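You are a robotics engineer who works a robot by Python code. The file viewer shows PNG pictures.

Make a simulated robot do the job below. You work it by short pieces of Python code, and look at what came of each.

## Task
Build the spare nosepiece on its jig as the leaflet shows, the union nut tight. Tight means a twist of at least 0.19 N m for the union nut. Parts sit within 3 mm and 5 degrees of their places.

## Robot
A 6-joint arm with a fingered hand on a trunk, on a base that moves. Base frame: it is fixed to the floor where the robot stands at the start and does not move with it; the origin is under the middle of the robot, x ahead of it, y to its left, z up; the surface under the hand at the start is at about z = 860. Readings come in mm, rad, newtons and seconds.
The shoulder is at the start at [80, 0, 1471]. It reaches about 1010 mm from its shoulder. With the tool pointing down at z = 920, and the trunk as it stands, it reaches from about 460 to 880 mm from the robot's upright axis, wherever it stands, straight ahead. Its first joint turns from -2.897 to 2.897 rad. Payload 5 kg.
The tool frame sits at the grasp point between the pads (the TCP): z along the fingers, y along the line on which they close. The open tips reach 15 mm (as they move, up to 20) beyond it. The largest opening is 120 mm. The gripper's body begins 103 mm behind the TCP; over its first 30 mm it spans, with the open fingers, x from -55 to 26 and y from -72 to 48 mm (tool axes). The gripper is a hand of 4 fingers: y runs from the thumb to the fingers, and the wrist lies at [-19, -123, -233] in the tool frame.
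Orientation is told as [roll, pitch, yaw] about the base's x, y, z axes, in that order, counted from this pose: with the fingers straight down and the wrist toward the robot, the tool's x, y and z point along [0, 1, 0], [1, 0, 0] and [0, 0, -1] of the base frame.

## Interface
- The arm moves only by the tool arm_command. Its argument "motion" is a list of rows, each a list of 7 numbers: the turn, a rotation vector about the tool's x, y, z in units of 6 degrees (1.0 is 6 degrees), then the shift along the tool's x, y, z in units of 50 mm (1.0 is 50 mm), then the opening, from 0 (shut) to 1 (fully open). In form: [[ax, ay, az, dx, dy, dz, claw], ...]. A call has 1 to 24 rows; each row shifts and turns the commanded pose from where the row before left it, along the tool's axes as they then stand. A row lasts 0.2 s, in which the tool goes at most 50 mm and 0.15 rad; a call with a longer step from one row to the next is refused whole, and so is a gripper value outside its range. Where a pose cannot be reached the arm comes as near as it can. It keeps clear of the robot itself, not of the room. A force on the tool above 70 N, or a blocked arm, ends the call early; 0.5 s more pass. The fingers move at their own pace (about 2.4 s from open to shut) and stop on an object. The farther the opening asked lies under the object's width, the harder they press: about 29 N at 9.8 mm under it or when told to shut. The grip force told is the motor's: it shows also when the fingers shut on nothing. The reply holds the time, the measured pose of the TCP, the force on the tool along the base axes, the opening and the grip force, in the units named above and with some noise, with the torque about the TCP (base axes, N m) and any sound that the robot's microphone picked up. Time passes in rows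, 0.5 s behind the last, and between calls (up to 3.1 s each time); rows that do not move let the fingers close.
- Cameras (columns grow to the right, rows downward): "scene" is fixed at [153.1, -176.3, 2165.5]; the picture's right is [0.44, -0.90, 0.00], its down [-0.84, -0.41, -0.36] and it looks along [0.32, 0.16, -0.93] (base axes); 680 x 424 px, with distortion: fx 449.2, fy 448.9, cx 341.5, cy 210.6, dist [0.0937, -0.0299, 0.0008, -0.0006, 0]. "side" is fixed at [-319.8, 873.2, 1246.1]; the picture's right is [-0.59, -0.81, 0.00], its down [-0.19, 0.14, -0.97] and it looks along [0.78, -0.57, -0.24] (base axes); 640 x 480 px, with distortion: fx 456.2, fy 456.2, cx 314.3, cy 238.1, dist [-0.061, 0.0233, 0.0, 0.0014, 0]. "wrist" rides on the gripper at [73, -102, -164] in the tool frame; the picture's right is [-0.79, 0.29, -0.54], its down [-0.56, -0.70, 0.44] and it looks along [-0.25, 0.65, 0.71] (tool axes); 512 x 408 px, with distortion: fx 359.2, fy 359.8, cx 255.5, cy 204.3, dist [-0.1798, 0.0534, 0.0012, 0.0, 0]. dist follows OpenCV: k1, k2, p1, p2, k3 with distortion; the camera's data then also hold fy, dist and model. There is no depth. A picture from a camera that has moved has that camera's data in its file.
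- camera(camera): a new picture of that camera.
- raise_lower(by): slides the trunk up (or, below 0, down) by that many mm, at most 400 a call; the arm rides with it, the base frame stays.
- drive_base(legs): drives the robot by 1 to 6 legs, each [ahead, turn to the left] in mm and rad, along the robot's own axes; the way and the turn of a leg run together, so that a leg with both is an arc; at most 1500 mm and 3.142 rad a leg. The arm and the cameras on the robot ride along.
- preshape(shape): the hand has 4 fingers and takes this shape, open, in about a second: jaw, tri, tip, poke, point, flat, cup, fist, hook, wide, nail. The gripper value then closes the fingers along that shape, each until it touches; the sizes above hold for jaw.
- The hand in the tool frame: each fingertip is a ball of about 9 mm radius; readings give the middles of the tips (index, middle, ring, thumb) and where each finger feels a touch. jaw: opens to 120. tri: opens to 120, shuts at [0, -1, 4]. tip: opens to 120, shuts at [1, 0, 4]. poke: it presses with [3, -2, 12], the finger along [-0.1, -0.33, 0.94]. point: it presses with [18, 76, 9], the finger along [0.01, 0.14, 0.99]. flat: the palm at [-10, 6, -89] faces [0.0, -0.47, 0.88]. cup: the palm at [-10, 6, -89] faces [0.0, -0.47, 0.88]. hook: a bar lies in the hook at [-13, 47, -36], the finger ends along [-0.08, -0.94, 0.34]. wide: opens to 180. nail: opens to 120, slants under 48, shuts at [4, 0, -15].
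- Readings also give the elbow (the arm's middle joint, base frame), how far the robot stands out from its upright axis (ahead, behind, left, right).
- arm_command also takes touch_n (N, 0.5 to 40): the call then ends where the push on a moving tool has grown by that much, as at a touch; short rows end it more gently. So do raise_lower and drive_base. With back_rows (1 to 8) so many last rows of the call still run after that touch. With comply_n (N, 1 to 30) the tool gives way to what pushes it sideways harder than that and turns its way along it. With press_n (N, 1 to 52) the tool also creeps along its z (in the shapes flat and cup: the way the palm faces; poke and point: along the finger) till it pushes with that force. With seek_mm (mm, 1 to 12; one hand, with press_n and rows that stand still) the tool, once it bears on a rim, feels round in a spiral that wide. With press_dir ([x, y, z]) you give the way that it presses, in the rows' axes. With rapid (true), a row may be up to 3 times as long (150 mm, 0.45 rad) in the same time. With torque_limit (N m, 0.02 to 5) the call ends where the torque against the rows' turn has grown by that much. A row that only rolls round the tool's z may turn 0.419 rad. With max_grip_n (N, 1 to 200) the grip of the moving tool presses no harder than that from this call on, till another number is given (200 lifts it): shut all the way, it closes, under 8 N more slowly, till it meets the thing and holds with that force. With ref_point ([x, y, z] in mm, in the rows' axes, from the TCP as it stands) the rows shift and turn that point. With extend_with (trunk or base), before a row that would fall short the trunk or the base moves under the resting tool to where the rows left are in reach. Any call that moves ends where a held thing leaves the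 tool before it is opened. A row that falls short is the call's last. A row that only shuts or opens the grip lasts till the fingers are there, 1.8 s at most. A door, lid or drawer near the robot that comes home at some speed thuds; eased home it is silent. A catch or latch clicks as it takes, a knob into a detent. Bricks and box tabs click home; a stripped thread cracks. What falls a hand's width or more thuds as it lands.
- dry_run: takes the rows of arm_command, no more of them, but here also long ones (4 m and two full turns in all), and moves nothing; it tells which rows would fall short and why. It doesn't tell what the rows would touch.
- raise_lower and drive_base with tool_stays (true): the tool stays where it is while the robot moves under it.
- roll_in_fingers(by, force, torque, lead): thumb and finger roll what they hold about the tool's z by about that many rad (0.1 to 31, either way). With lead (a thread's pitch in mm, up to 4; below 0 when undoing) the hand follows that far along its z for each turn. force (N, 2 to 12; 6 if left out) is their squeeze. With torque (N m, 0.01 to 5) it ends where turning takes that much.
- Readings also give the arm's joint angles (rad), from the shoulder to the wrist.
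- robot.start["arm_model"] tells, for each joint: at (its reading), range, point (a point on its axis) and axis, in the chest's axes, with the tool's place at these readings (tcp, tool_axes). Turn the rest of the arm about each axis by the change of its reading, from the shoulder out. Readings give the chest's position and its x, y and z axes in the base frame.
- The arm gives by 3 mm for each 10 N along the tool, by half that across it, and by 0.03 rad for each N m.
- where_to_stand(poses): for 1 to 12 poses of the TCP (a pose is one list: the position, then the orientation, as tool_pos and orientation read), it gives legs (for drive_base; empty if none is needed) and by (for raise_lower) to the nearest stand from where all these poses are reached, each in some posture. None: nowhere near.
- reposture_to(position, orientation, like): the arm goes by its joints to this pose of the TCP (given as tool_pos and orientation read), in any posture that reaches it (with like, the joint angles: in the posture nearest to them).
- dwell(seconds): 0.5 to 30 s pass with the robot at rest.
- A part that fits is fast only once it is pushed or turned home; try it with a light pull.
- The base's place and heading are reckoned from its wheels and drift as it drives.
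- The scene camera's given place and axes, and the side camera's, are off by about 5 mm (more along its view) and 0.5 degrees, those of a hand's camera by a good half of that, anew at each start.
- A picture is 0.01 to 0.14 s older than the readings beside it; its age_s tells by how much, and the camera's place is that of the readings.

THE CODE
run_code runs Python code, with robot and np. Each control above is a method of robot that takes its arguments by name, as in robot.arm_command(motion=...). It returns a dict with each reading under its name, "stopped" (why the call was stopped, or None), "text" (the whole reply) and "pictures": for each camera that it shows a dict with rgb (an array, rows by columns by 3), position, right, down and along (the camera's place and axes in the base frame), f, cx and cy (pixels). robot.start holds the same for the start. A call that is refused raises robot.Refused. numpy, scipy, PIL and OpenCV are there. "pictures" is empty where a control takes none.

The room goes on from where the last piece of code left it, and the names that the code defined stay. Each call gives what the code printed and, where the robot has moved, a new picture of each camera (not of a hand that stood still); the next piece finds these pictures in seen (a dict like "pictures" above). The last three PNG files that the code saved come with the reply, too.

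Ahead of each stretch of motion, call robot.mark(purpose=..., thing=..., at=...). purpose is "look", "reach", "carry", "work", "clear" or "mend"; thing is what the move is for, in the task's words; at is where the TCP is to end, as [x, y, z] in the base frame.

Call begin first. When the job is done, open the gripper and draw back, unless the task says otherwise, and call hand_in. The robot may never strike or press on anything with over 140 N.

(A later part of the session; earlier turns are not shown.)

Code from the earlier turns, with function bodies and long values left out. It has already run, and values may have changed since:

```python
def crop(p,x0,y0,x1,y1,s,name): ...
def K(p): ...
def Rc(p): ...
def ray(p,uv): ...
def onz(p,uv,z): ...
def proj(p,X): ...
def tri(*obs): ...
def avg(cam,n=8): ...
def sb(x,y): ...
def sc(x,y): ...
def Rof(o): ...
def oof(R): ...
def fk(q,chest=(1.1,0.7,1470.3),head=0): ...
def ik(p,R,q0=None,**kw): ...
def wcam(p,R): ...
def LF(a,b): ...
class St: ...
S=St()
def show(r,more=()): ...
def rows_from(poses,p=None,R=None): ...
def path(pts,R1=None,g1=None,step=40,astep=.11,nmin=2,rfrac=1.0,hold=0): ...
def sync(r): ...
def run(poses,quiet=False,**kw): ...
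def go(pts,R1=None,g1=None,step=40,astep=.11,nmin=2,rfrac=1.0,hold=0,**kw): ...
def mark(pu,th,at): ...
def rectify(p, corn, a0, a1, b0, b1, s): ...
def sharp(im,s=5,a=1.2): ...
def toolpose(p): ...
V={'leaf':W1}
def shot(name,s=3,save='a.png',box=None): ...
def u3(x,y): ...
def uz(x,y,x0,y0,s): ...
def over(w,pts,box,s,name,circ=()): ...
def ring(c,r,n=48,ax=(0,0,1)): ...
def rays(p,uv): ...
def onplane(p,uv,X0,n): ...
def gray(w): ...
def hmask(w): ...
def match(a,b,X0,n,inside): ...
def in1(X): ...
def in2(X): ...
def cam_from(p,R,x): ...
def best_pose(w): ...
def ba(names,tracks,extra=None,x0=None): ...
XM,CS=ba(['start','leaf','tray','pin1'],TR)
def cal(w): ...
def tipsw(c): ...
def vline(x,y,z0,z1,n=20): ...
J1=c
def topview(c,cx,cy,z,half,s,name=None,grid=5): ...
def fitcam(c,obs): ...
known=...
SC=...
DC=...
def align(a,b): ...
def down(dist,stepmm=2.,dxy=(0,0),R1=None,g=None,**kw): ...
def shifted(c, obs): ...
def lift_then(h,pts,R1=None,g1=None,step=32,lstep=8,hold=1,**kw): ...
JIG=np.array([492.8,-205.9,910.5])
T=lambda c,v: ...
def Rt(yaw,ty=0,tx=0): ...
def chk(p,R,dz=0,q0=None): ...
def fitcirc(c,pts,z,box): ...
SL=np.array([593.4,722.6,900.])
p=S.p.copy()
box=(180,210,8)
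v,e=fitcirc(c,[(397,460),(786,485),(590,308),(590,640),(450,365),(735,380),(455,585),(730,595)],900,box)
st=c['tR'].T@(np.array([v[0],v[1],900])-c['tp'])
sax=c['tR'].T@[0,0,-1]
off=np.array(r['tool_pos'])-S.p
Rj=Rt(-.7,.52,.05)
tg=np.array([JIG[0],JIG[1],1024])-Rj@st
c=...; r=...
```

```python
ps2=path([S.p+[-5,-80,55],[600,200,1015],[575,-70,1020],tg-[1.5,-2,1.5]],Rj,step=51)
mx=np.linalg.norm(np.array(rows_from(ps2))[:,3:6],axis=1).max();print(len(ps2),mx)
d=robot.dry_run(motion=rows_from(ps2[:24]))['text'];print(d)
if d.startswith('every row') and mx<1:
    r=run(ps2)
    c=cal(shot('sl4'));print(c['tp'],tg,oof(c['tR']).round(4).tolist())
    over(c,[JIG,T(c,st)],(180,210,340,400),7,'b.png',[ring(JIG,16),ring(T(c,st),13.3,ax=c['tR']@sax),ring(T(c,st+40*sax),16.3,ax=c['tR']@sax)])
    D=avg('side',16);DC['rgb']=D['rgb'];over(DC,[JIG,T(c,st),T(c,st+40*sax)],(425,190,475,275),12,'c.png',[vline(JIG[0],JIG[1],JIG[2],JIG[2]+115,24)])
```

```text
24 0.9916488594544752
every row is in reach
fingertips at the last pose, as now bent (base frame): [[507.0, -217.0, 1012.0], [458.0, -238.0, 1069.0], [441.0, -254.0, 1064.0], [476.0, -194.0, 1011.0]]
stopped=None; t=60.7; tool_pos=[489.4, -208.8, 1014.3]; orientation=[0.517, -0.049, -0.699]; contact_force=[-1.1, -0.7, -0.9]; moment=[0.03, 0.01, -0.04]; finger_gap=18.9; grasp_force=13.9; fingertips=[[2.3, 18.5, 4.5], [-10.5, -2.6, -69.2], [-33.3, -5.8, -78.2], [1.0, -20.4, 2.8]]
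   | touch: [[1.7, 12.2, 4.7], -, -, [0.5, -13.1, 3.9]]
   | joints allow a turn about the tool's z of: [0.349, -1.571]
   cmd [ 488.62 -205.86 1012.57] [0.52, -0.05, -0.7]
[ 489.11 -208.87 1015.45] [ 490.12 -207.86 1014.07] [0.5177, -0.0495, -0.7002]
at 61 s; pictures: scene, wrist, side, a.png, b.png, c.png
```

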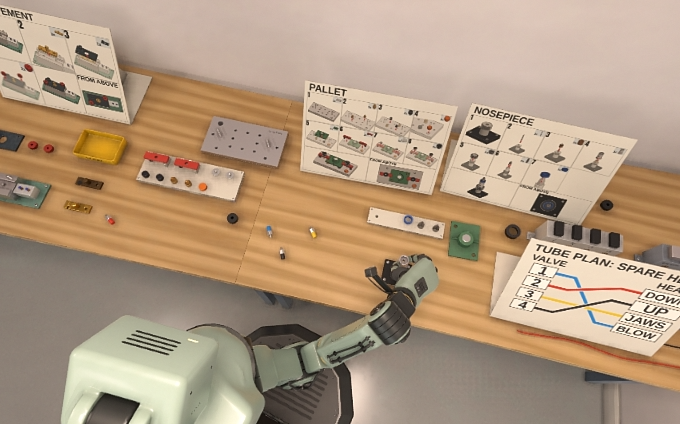

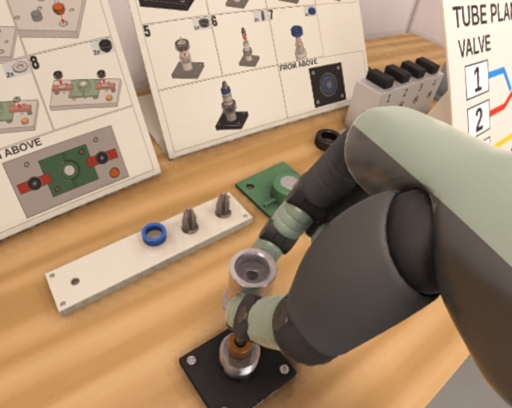

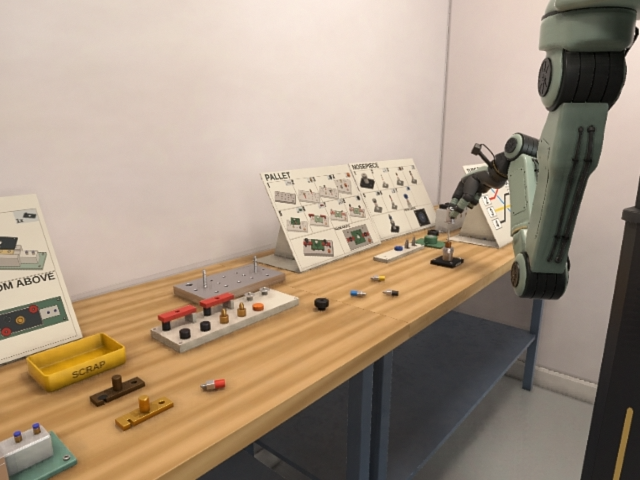

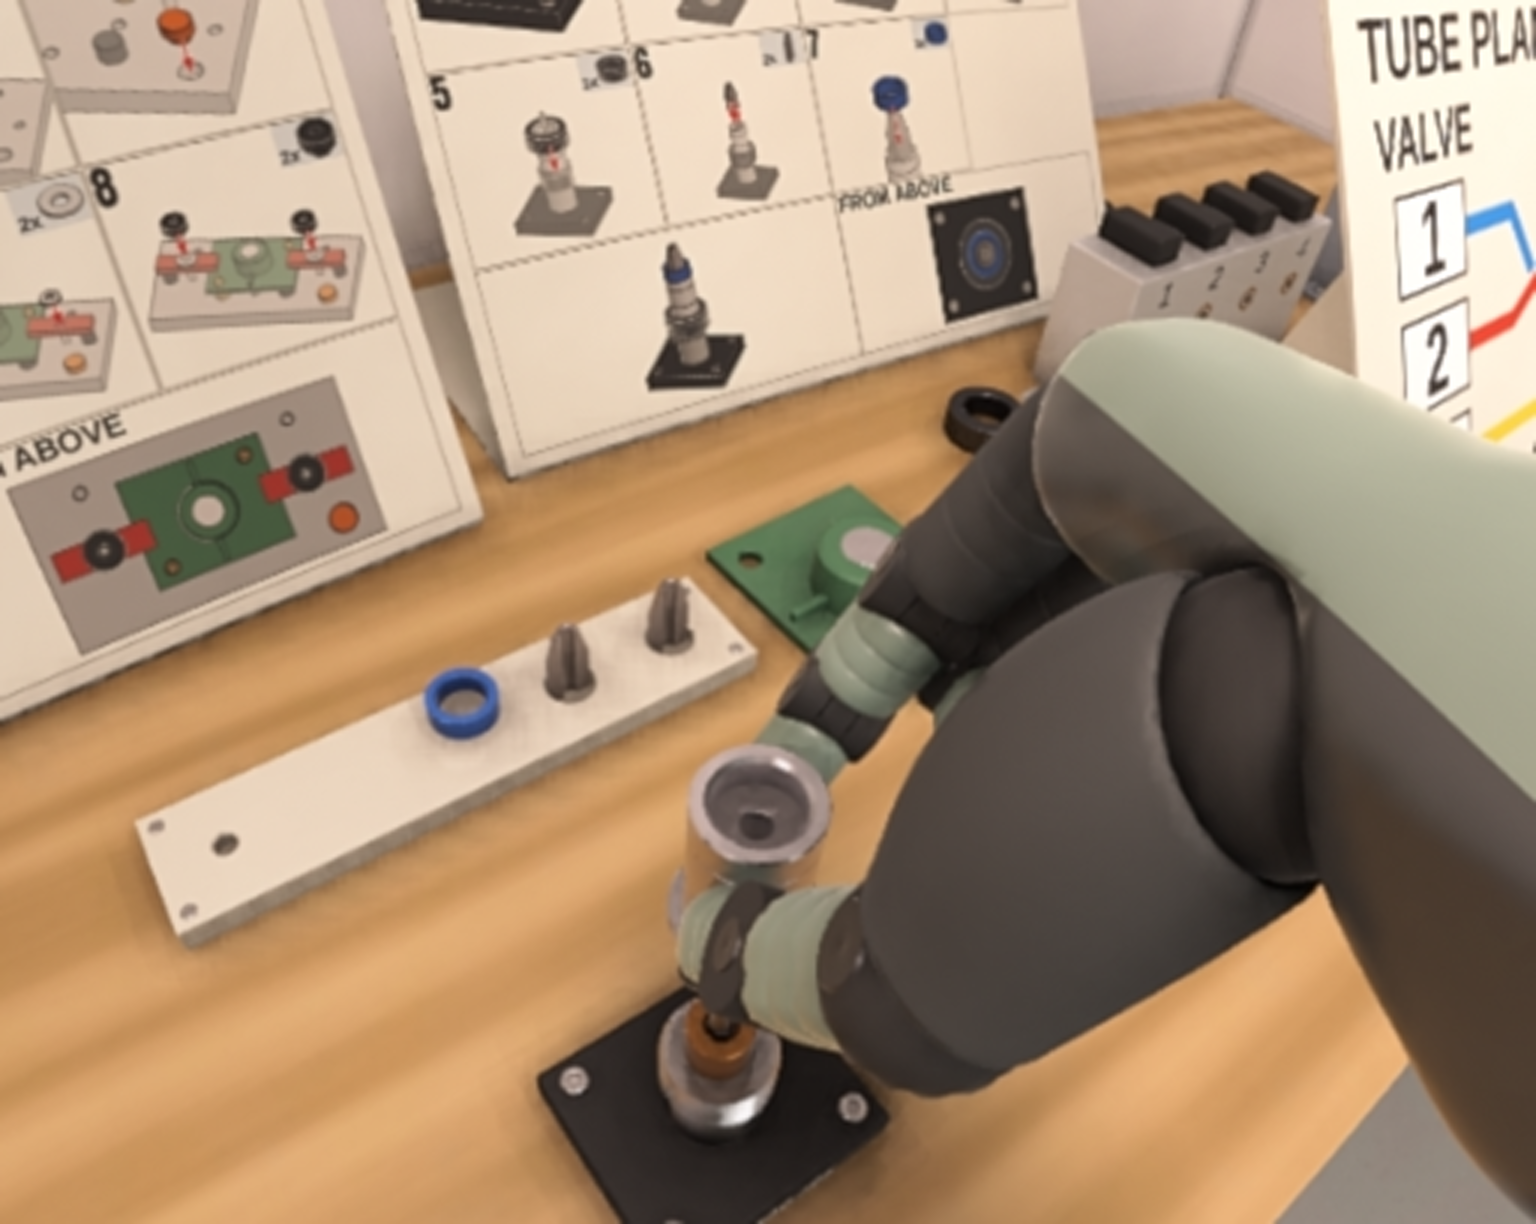

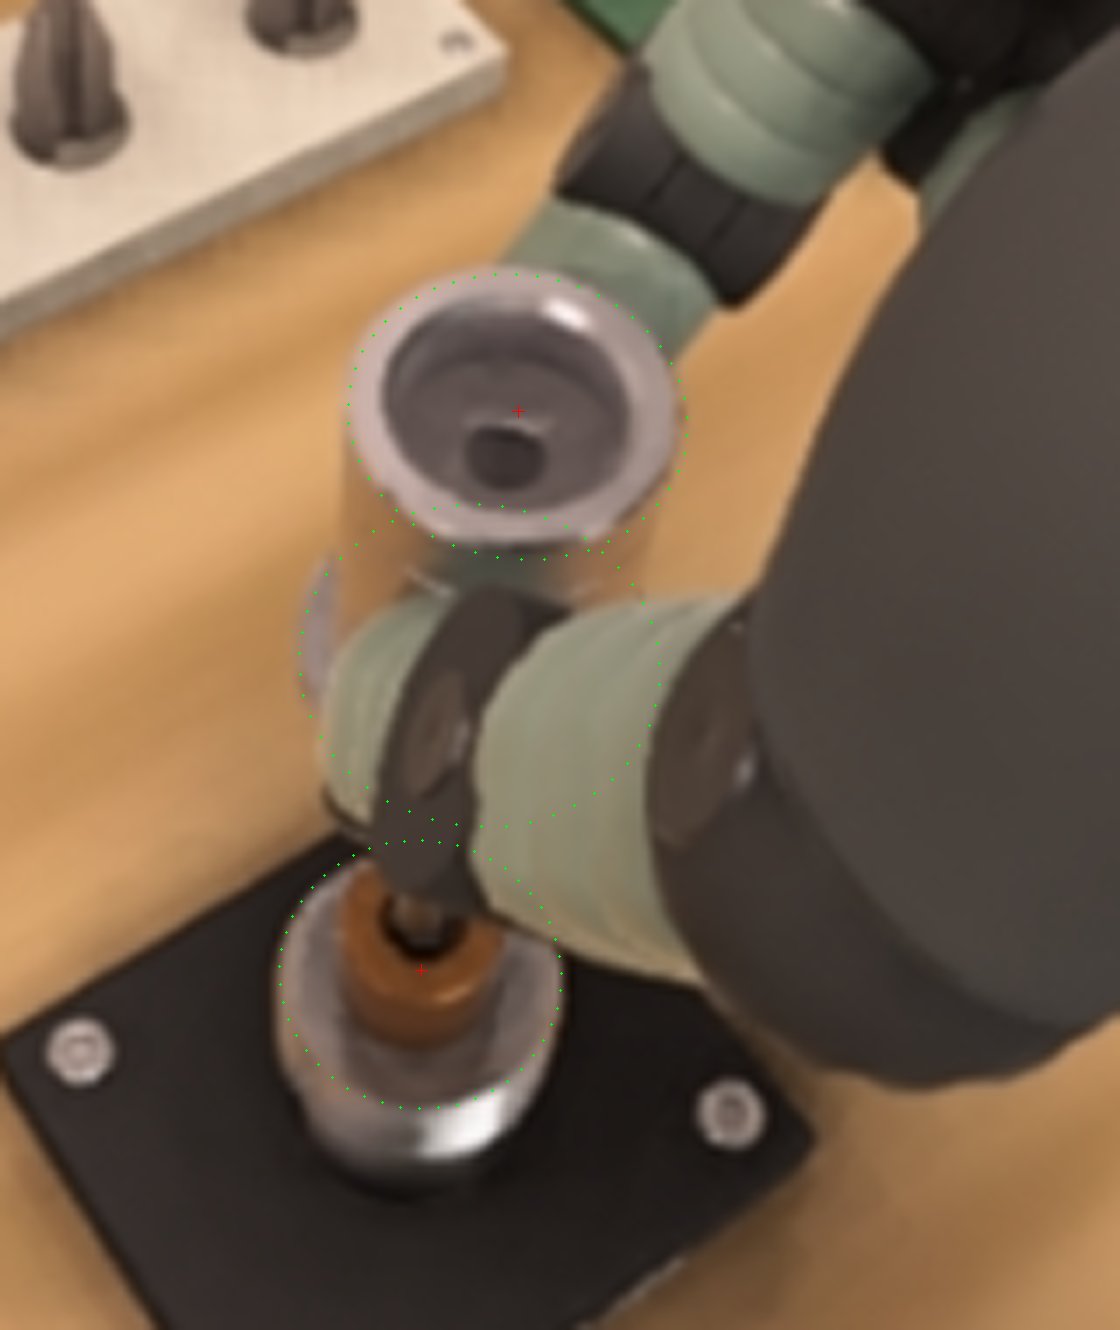

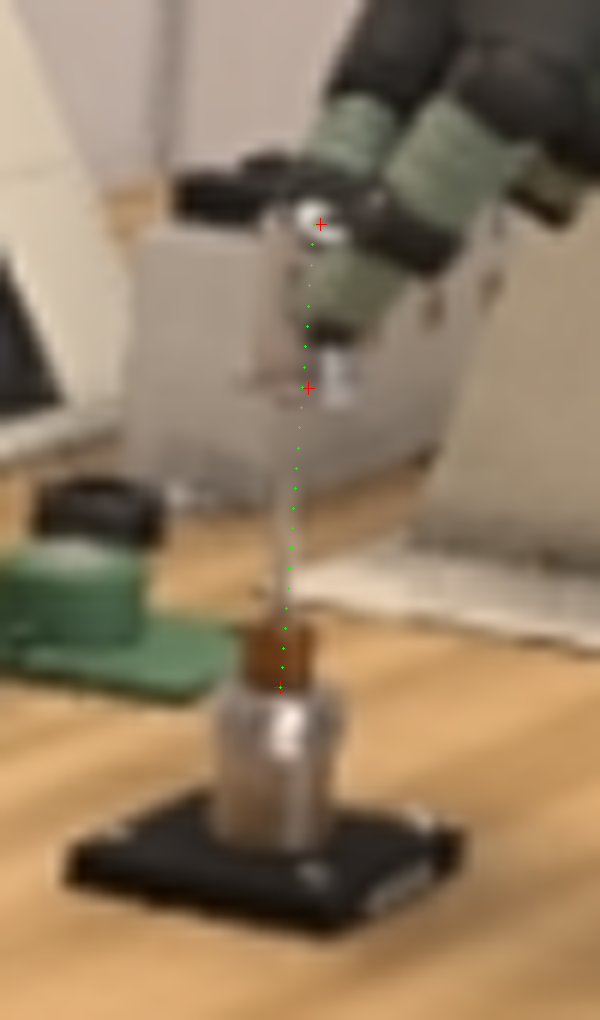

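```python
cs=shifted(c,[(JIG,uz(421,974,180,210,7))])
sb_=st+40*sax
bc=T(cs,sb_);print(bc,T(cs,st));d=(JIG-bc)[:2];print(d)
mark('carry','sleeve',np.r_[c['tp'][:2]+d,941])
p=S.p+[d[0],d[1],-3];ps_=[(p,S.R,0)]+[(p-[0,0,z],S.R,0) for z in np.linspace(4,50,12)]
r=run(ps_+[ps_[-1]],touch_n=2.5)
c=cal(shot('sl5',save=None));print(c['tp'],oof(c['tR']).round(4).tolist())
over(c,[JIG,T(c,st)],(170,210,340,400),7,'b.png',[ring(JIG,16),ring(T(c,st),13.3,ax=c['tR']@sax),ring(T(c,st+40*sax),16.3,ax=c['tR']@sax),vline(JIG[0],JIG[1],JIG[2],JIG[2]+65,14)])
D=avg('side',16);DC['rgb']=D['rgb'];over(DC,[JIG,T(c,st),T(c,st+40*sax)],(425,200,475,275),14,'c.png')
```

```text
shift [ 0.35 -0.08  0.14] [-0. -0.]
[ 492.2  -206.97  985.52] [ 492.16 -206.98 1025.52]
[0.6  1.07]
stopped=None; t=63.8; tool_pos=[490.2, -209.6, 962.1]; orientation=[0.515, -0.049, -0.699]; contact_force=[0.1, 0.4, -0.4]; moment=[0.02, 0.01, 0.03]; finger_gap=18.9; grasp_force=13.7; fingertips=[[2.3, 18.5, 4.5], [-10.5, -2.6, -69.2], [-33.3, -5.8, -78.2], [1.0, -20.4, 2.8]]
   | touch: [[1.9, 11.9, 4.8], -, -, [1.7, -12.6, 4.6]]
   | joints allow a turn about the tool's z of: [0.698, -1.571]
   cmd [ 489.22 -204.79  959.57] [0.52, -0.05, -0.7]
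[ 490.63 -210.14  963.11] [0.5161, -0.0494, -0.6997]
at 64 s; pictures: scene, wrist, side, b.png, c.png
```

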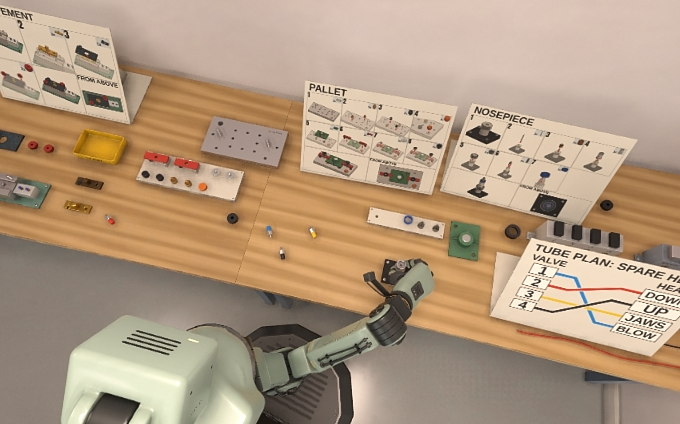

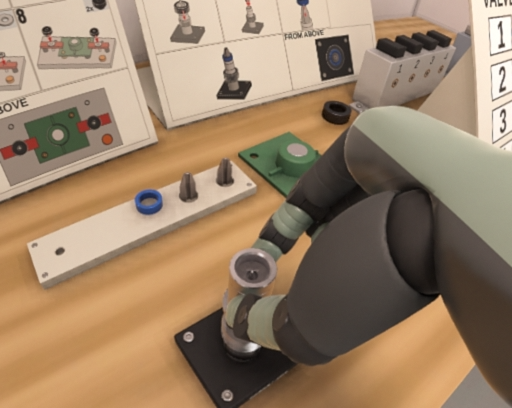

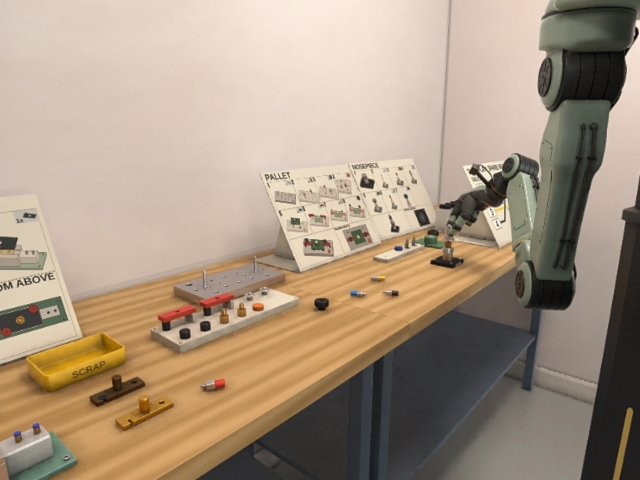

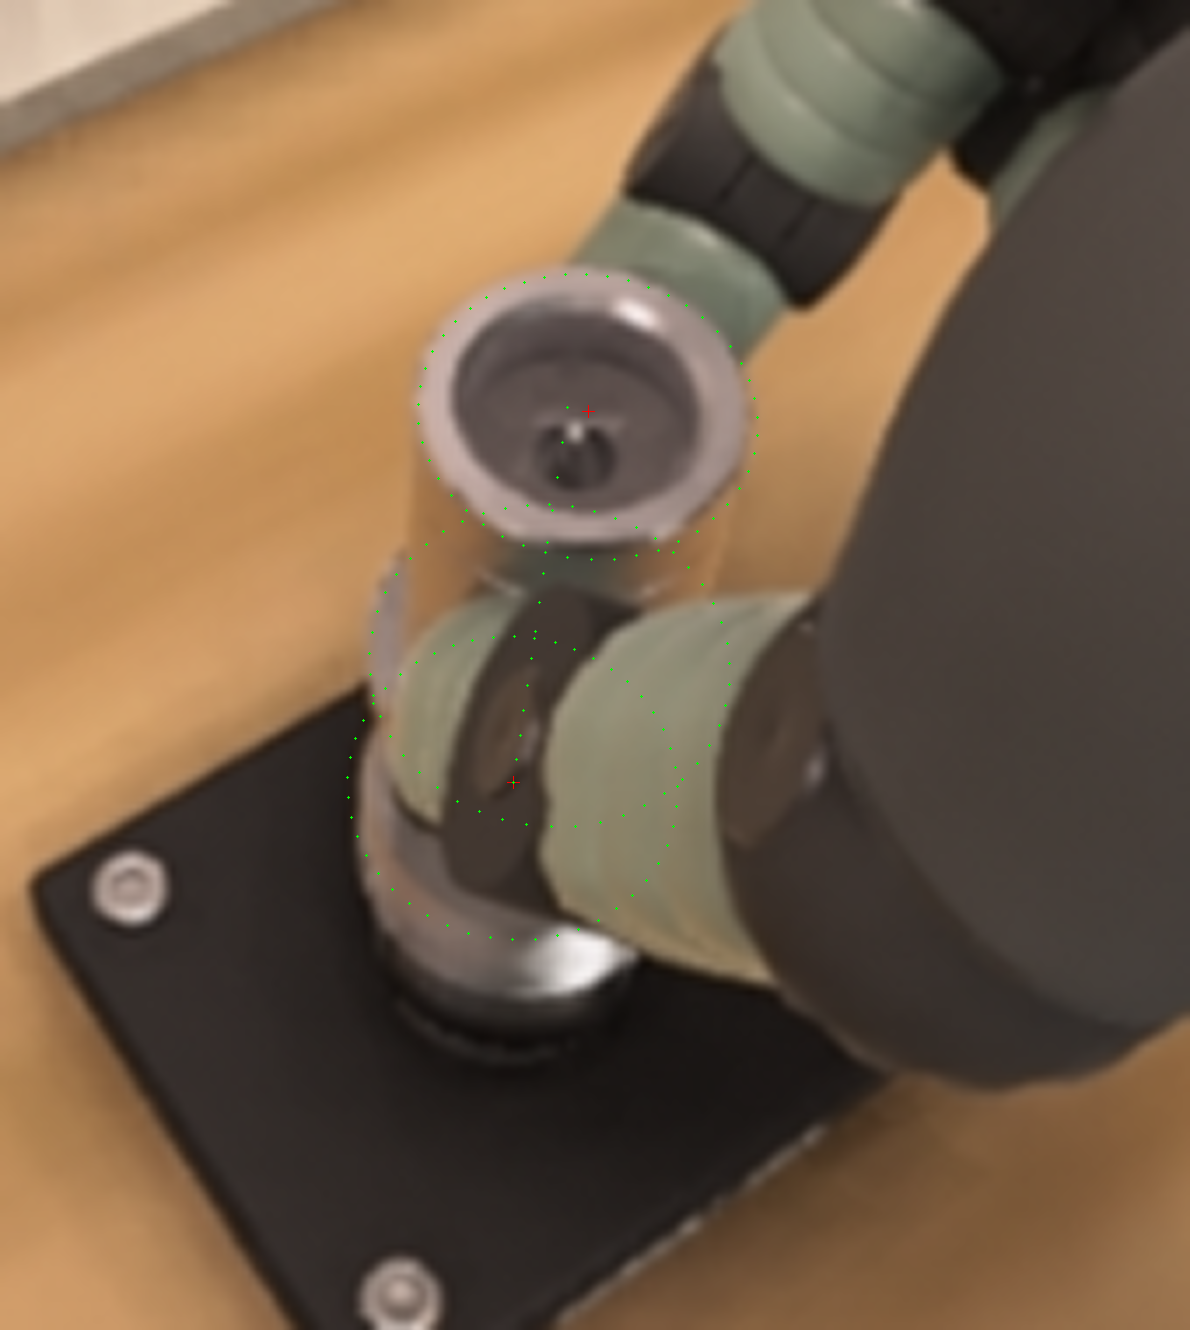

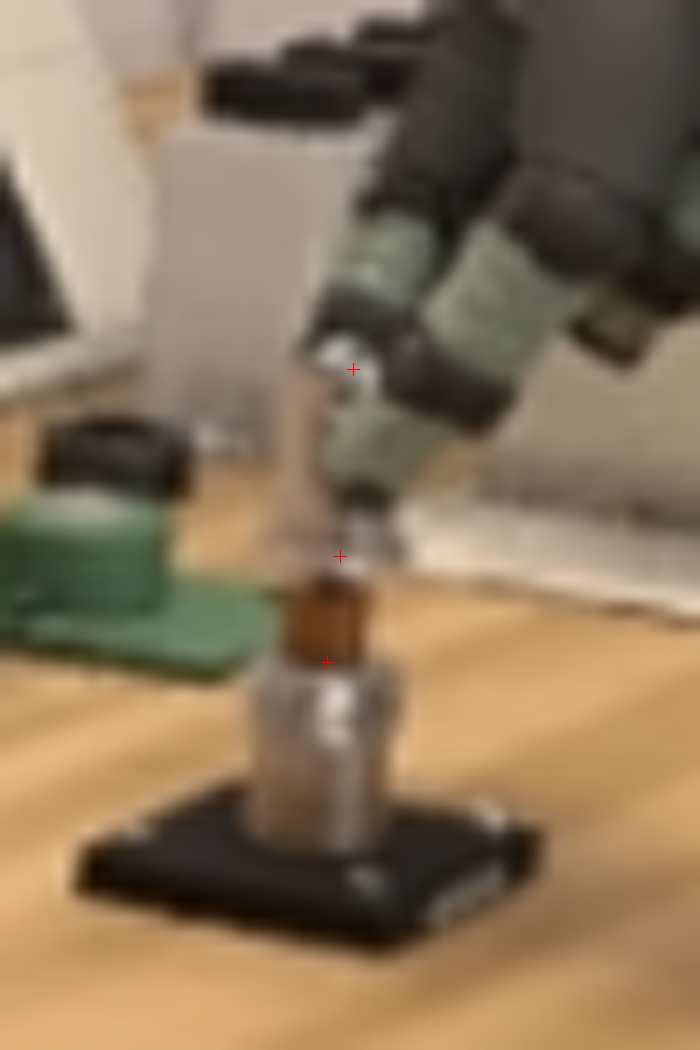

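```python
c4=cs
scA=onz(c4,uz(80,1052,180,210,7),876);scB=onz(c4,uz(731,1113,180,210,7),876);print(scA,scB,(scA+scB)/2)
J1s=shifted(J1,[(JIG,uz(509,755,130,240,7))])
SCR=[onz(J1s,uz(*b,130,240,7),876) for b in [(90,567),(597,553),(118,1073),(648,1003)]];print(np.array(SCR),np.mean(SCR,0))
cs=shifted(c,[(scA,uz(131,887,170,210,7)),(SCR[2],uz(402,1297,170,210,7))])
bc=T(cs,sb_);d=(JIG-bc)[:2];print(bc,d)
d=np.clip(d,-1.5,1.5)*.8
mark('carry','sleeve',np.r_[c['tp'][:2]+d,941])
r=down(30,1.6,dxy=d,touch_n=3)
c=cal(shot('sl6',save=None));print(c['tp'],oof(c['tR']).round(4).tolist(),T(c,sb_))
over(c,[JIG,T(c,st)],(170,210,340,400),7,'b.png',[ring(JIG,16),ring(T(c,st),13.3,ax=c['tR']@sax),ring(T(c,st+40*sax),16.3,ax=c['tR']@sax),vline(JIG[0],JIG[1],JIG[2],JIG[2]+65,14)])
D=avg('side',16);DC['rgb']=D['rgb'];over(DC,[JIG,T(c,st),T(c,st+40*sax)],(425,200,475,275),14,'c.png')
```

```text
[ 510.23 -169.17  876.  ] [ 473.52 -241.93  876.  ] [ 491.87 -205.55  876.  ]
shift [0.37 0.1  0.03] [-0. -0.]
[[ 511.09 -169.41  876.  ]
 [ 525.1  -229.88  876.  ]
 [ 460.33 -181.4   876.  ]
 [ 474.52 -241.57  876.  ]] [ 492.76 -205.56  876.  ]
shift [ 0.68  1.39 -0.66] [-0.2  0.6  0.  -0.5]
[ 494.01 -206.8   932.37] [-1.21  0.9 ]
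stopped=stopped in row 16: the force on the tool changed by as much as was asked; the commanded pose now lies on the row's line, as far along as the tool got; t=67.5; tool_pos=[490.9, -208.0, 939.6]; orientation=[0.515, -0.049, -0.699]; contact_force=[0.1, -0.9, 1.0]; moment=[-0.01, 0.03, 0.0]; finger_gap=19.0; grasp_force=13.6; fingertips=[[2.3, 18.5, 4.5], [-10.5, -2.6, -69.2], [-33.3, -5.8, -78.2], [0.4, -19.3, 2.8]]
   | touch: [[1.4, 11.6, 5.2], -, -, [1.4, -13.1, 4.1]]
   | joints allow a turn about the tool's z of: [0.873, -1.571]
   | stopped in row 16: the force on the tool changed by as much as was asked; the commanded pose now lies on the row's line, as far along as the tool got
   cmd [ 490.9 -208.   939.6] [0.515, -0.049, -0.699]
[ 490.43 -207.83  940.53] [0.5144, -0.0499, -0.7008] [ 493.11 -205.93  910.45]
at 68 s; pictures: scene, wrist, side, b.png, c.png
```

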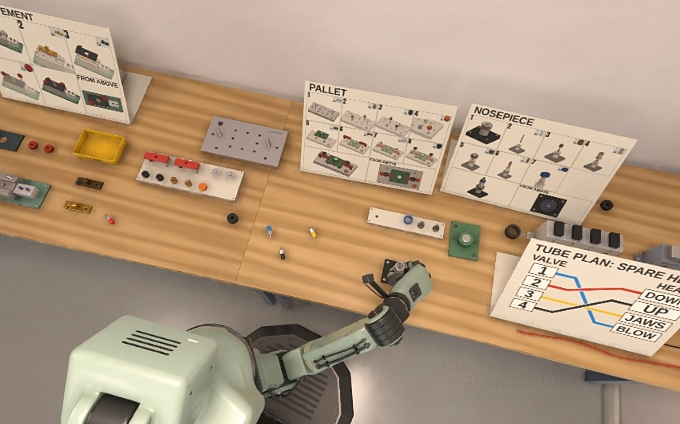

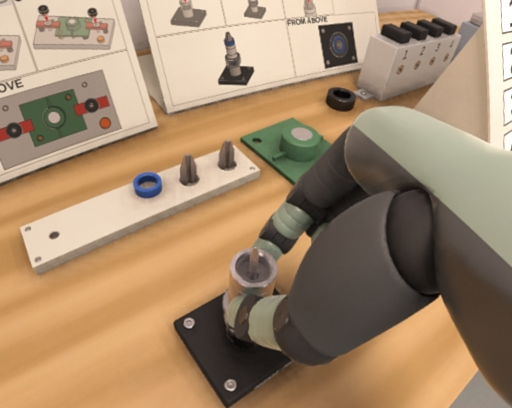

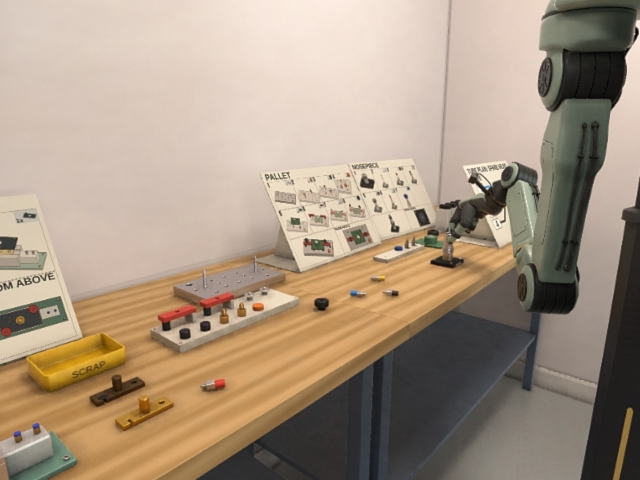

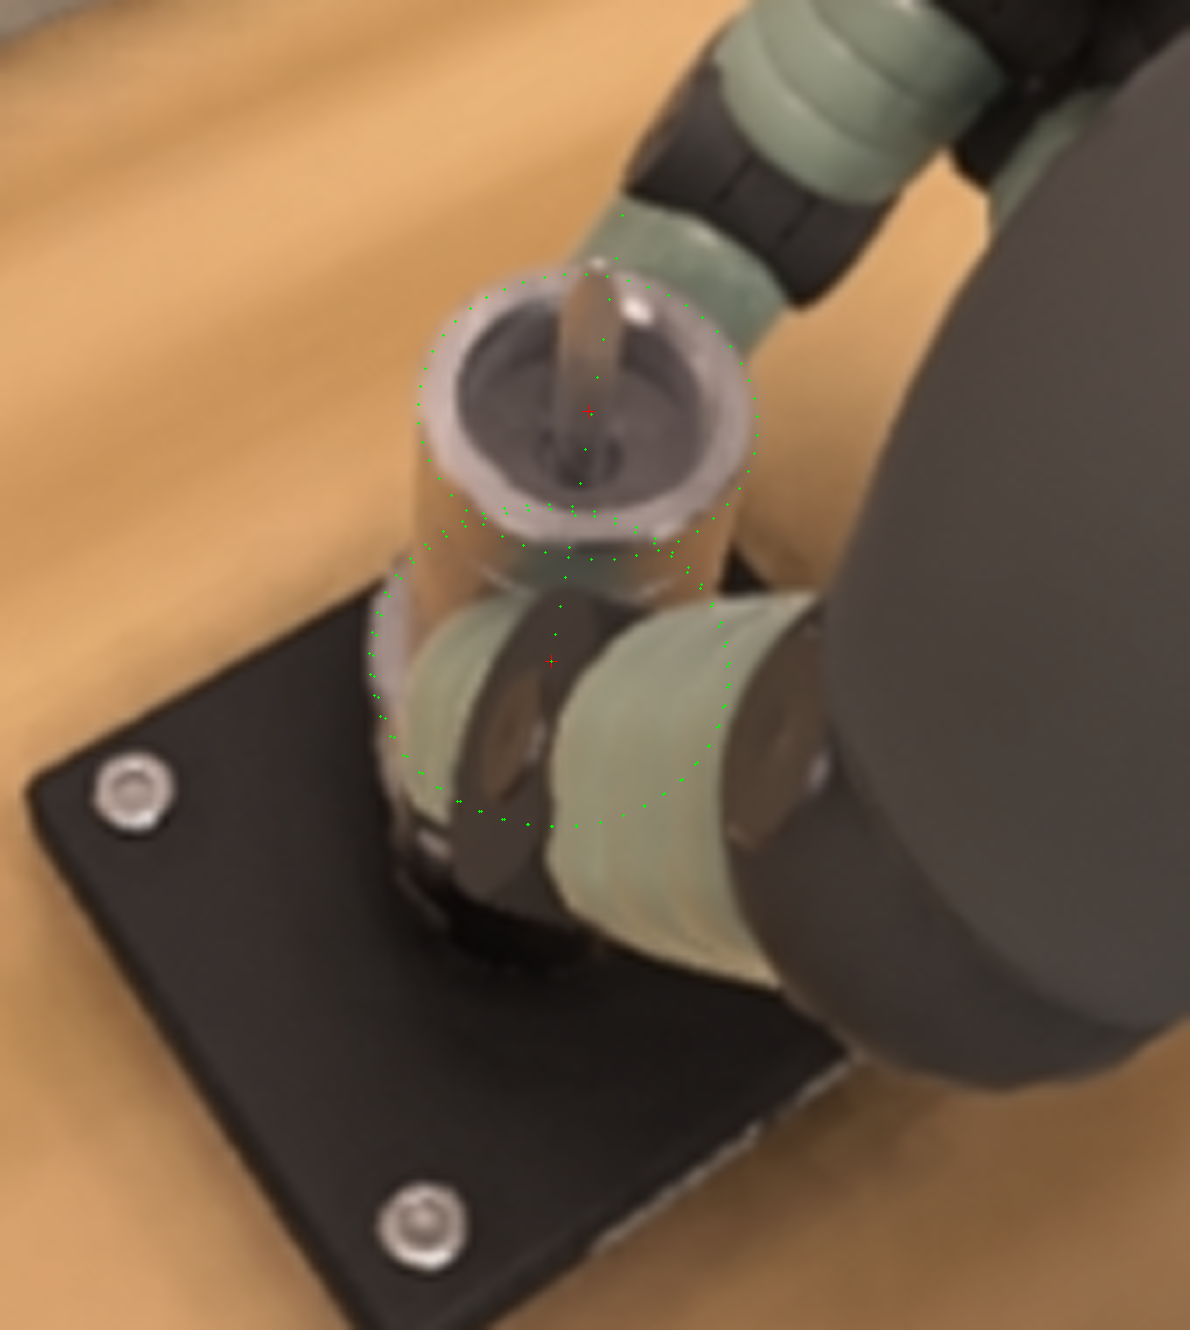

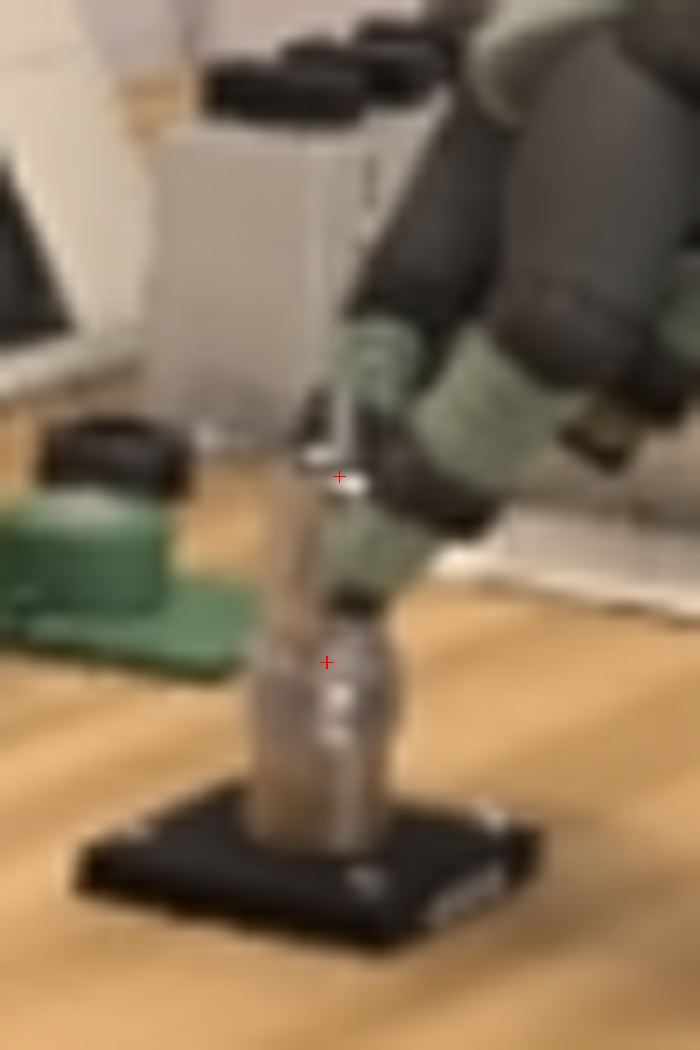

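```python
C6=c;C5=cal(V['sl5']);C4=cal(V['sl4']);CL=CS['leaf']
crop(C5,310,20,490,140,8,'a.png');crop(CL,235,235,315,315,12,'b.png');crop(C6,315,75,385,125,16,'c.png')
```

```text
at 68 s; pictures: a.png, b.png, c.png
```

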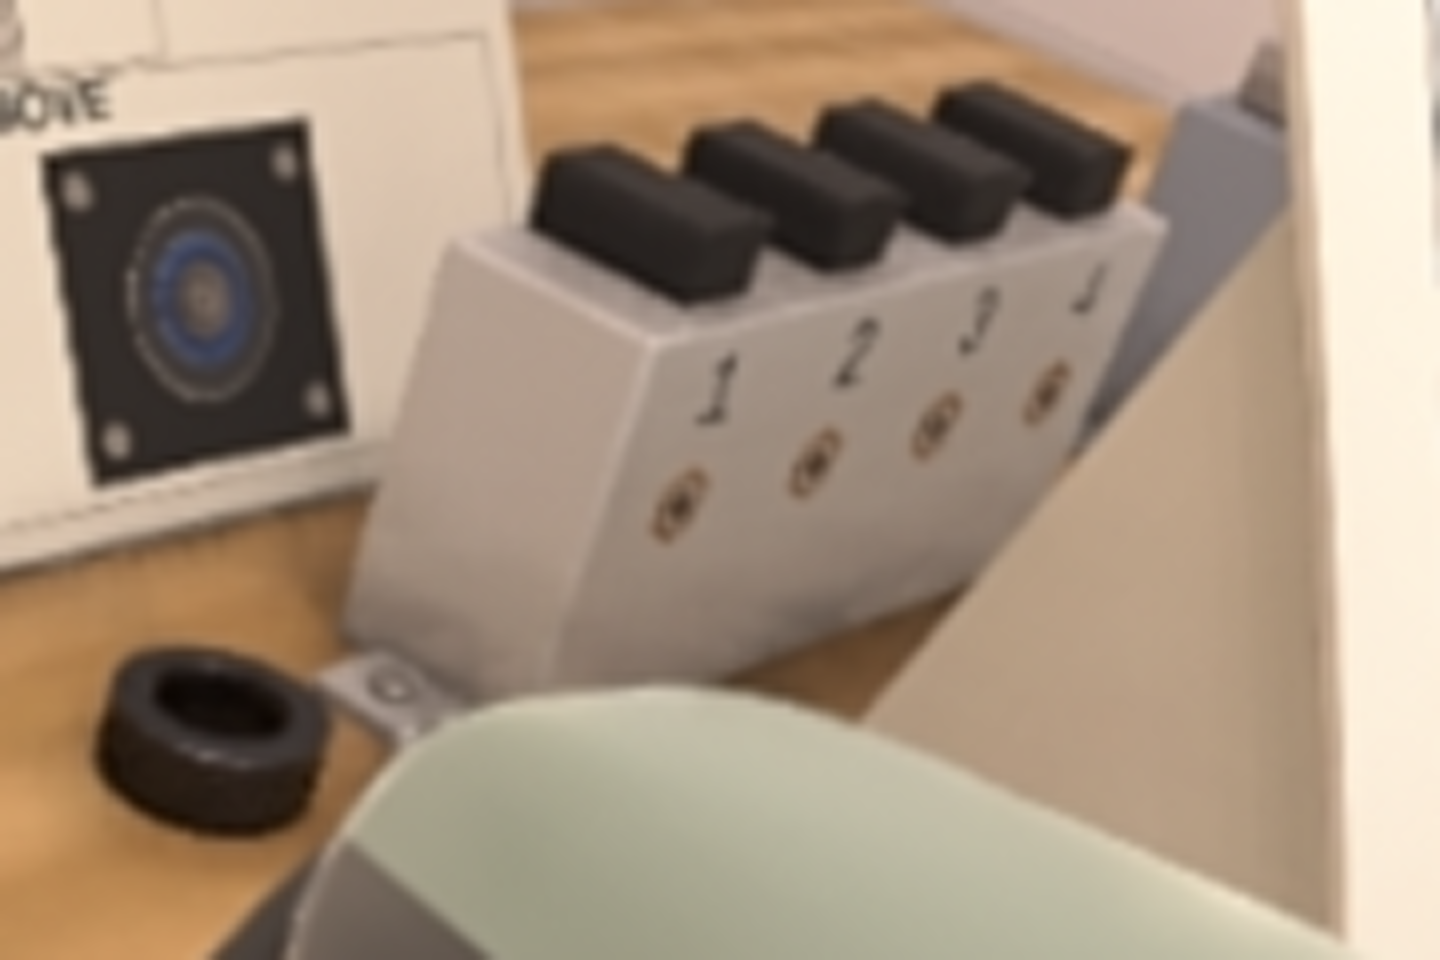

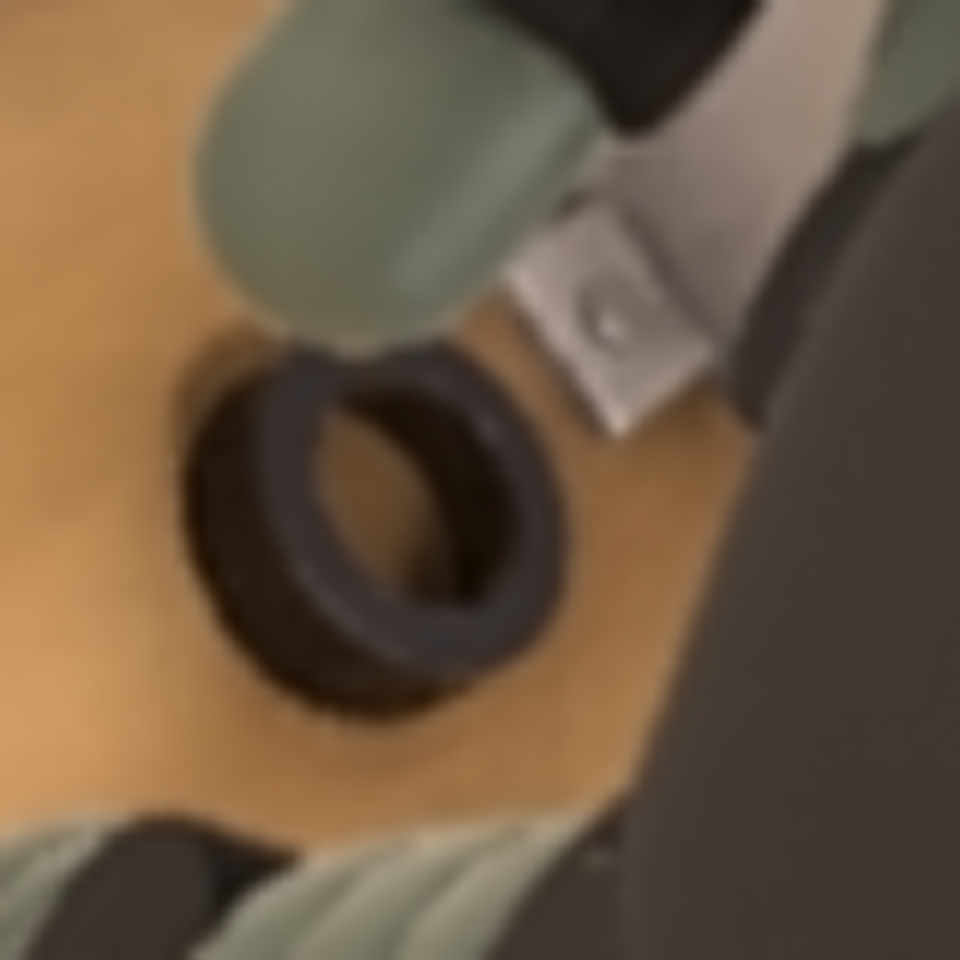

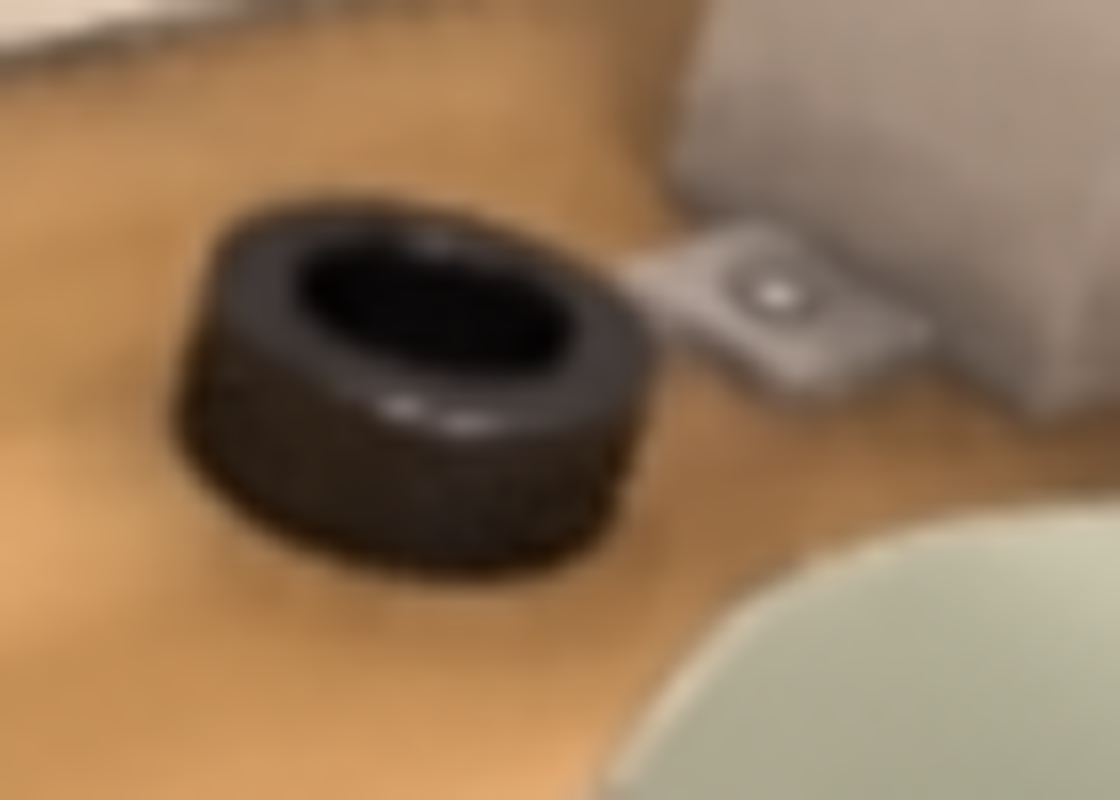

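```python
bA=(310,20,8);bB=(235,235,12);bC=(315,75,16)
NUT,e=tri((C5,uz(218,702,*bA)),(CL,uz(413,503,*bB)),(C6,uz(435,308,*bC)));print('nut',NUT,e)
print('OD',fitcirc(CL,[(255,450),(570,550),(460,680),(450,342),(320,590)],NUT[2],bB),'ID',fitcirc(CL,[(312,460),(518,540),(450,607),(390,385)],NUT[2],bB))
print('OD',fitcirc(C6,[(212,270),(657,360),(470,428),(380,192)],NUT[2],bC))
print('bot',fitcirc(CL,[(182,500),(370,725),(240,650)],860,bB))
print('foot',*tri((CL,uz(605,318,*bB)),(C6,uz(772,288,*bC))))
print('valve corners',onz(C6,uz(1040,418,*bC),860),onz(C6,uz(668,185,*bC),860))
v1=onz(C6,uz(1040,418,*bC),860);o,d=ray(C5,uz(655,343,*bA));t=(v1[:2]-o[:2])@d[:2]/(d[:2]@d[:2]);print('top',o+d*t)
# tube board left edge : from bottom corner and wrist picture
tb0=onz(SC,uz(250,727,440,170,5),862);print('tube bottom',tb0,'foot',onz(SC,uz(285,410,440,170,5),862))
o,d=ray(SC,uz(456,341,440,170,5));print('tube top',o+d*(1121-o[2])/d[2])
print('leaflet BR',onz(SC,(581,226),862),known['BL'])
```

```text
nut [ 761.75 -465.91  878.36] [0.37, 0.58, 0.55]
OD (array([ 762.61, -466.46,   20.83]), np.float64(0.84)) ID (array([ 762.44, -466.07,   13.33]), np.float64(0.52))
OD (array([ 761.75, -466.55,   21.04]), np.float64(0.74))
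bot (array([ 762.91, -469.8 ,   21.11]), np.float64(0.0))
foot [ 775.39 -518.84  867.09] [0.52, 0.52]
valve corners [ 758.87 -542.98  860.  ] [ 807.7  -532.63  860.  ]
top [ 759.4  -542.49  946.47]
tube bottom [ 500.61 -488.69  862.  ] foot [ 685.53 -447.7   862.  ]
tube top [ 648.14 -455.62 1121.  ]
leaflet BR [ 871.47 -645.19  862.  ] (793.9, -224.2, 865.8)
at 68 s; pictures: none, as the robot has not moved
```

```python
NUT=np.array([762.3,-466.2,878.2]);Rn=Rt(-1.0,0,.04)
p0=S.p.copy();mark('clear','sleeve',p0+[0,0,55])
run([(p0,S.R,46/120)],quiet=True)
ps_=[(p0+[0,0,z],S.R,46/120) for z in (5,16,33,55)]
r=run(ps_,quiet=True);print(r['stopped'],r['tool_pos'])
pl=np.array([725,-370,985.])
ps2=path([S.p+[40,-20,20],pl],Rn,56/120,step=40,hold=1)
d=robot.dry_run(motion=rows_from(ps2))['text'];print(d)
if d.startswith('every row'):
    mark('reach','union nut',pl)
    r=run(ps2)
    w=avg('wrist',24);w['r']=S.r;V['leaf2']=w;c=cal(w);crop(c,0,0,512,408,3,'a.png');print(c['tp'])
```

```text
None [488.8, -208.6, 994.5]
every row is in reach
fingertips at the last pose, as now bent (base frame): [[741.0, -396.0, 981.0], [711.0, -370.0, 1041.0], [690.0, -378.0, 1051.0], [706.0, -341.0, 981.0]]
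stopped=None; t=72.7; tool_pos=[726.3, -368.2, 986.5]; orientation=[0.002, -0.033, -1.004]; contact_force=[-0.1, 0.7, 0.5]; moment=[-0.02, -0.01, -0.03]; finger_gap=54.2; grasp_force=0.2; fingertips=[[-0.1, 37.3, 5.0], [-10.7, -3.6, -55.5], [-33.0, -7.8, -66.0], [0.3, -38.9, 2.3]]
   | joints allow a turn about the tool's z of: [1.047, -1.745]
   cmd [ 725. -370.  985.] [0.0, -0.04, -1.0]
[ 726.84 -367.43  986.68]
at 73 s; pictures: scene, wrist, side, a.png
```

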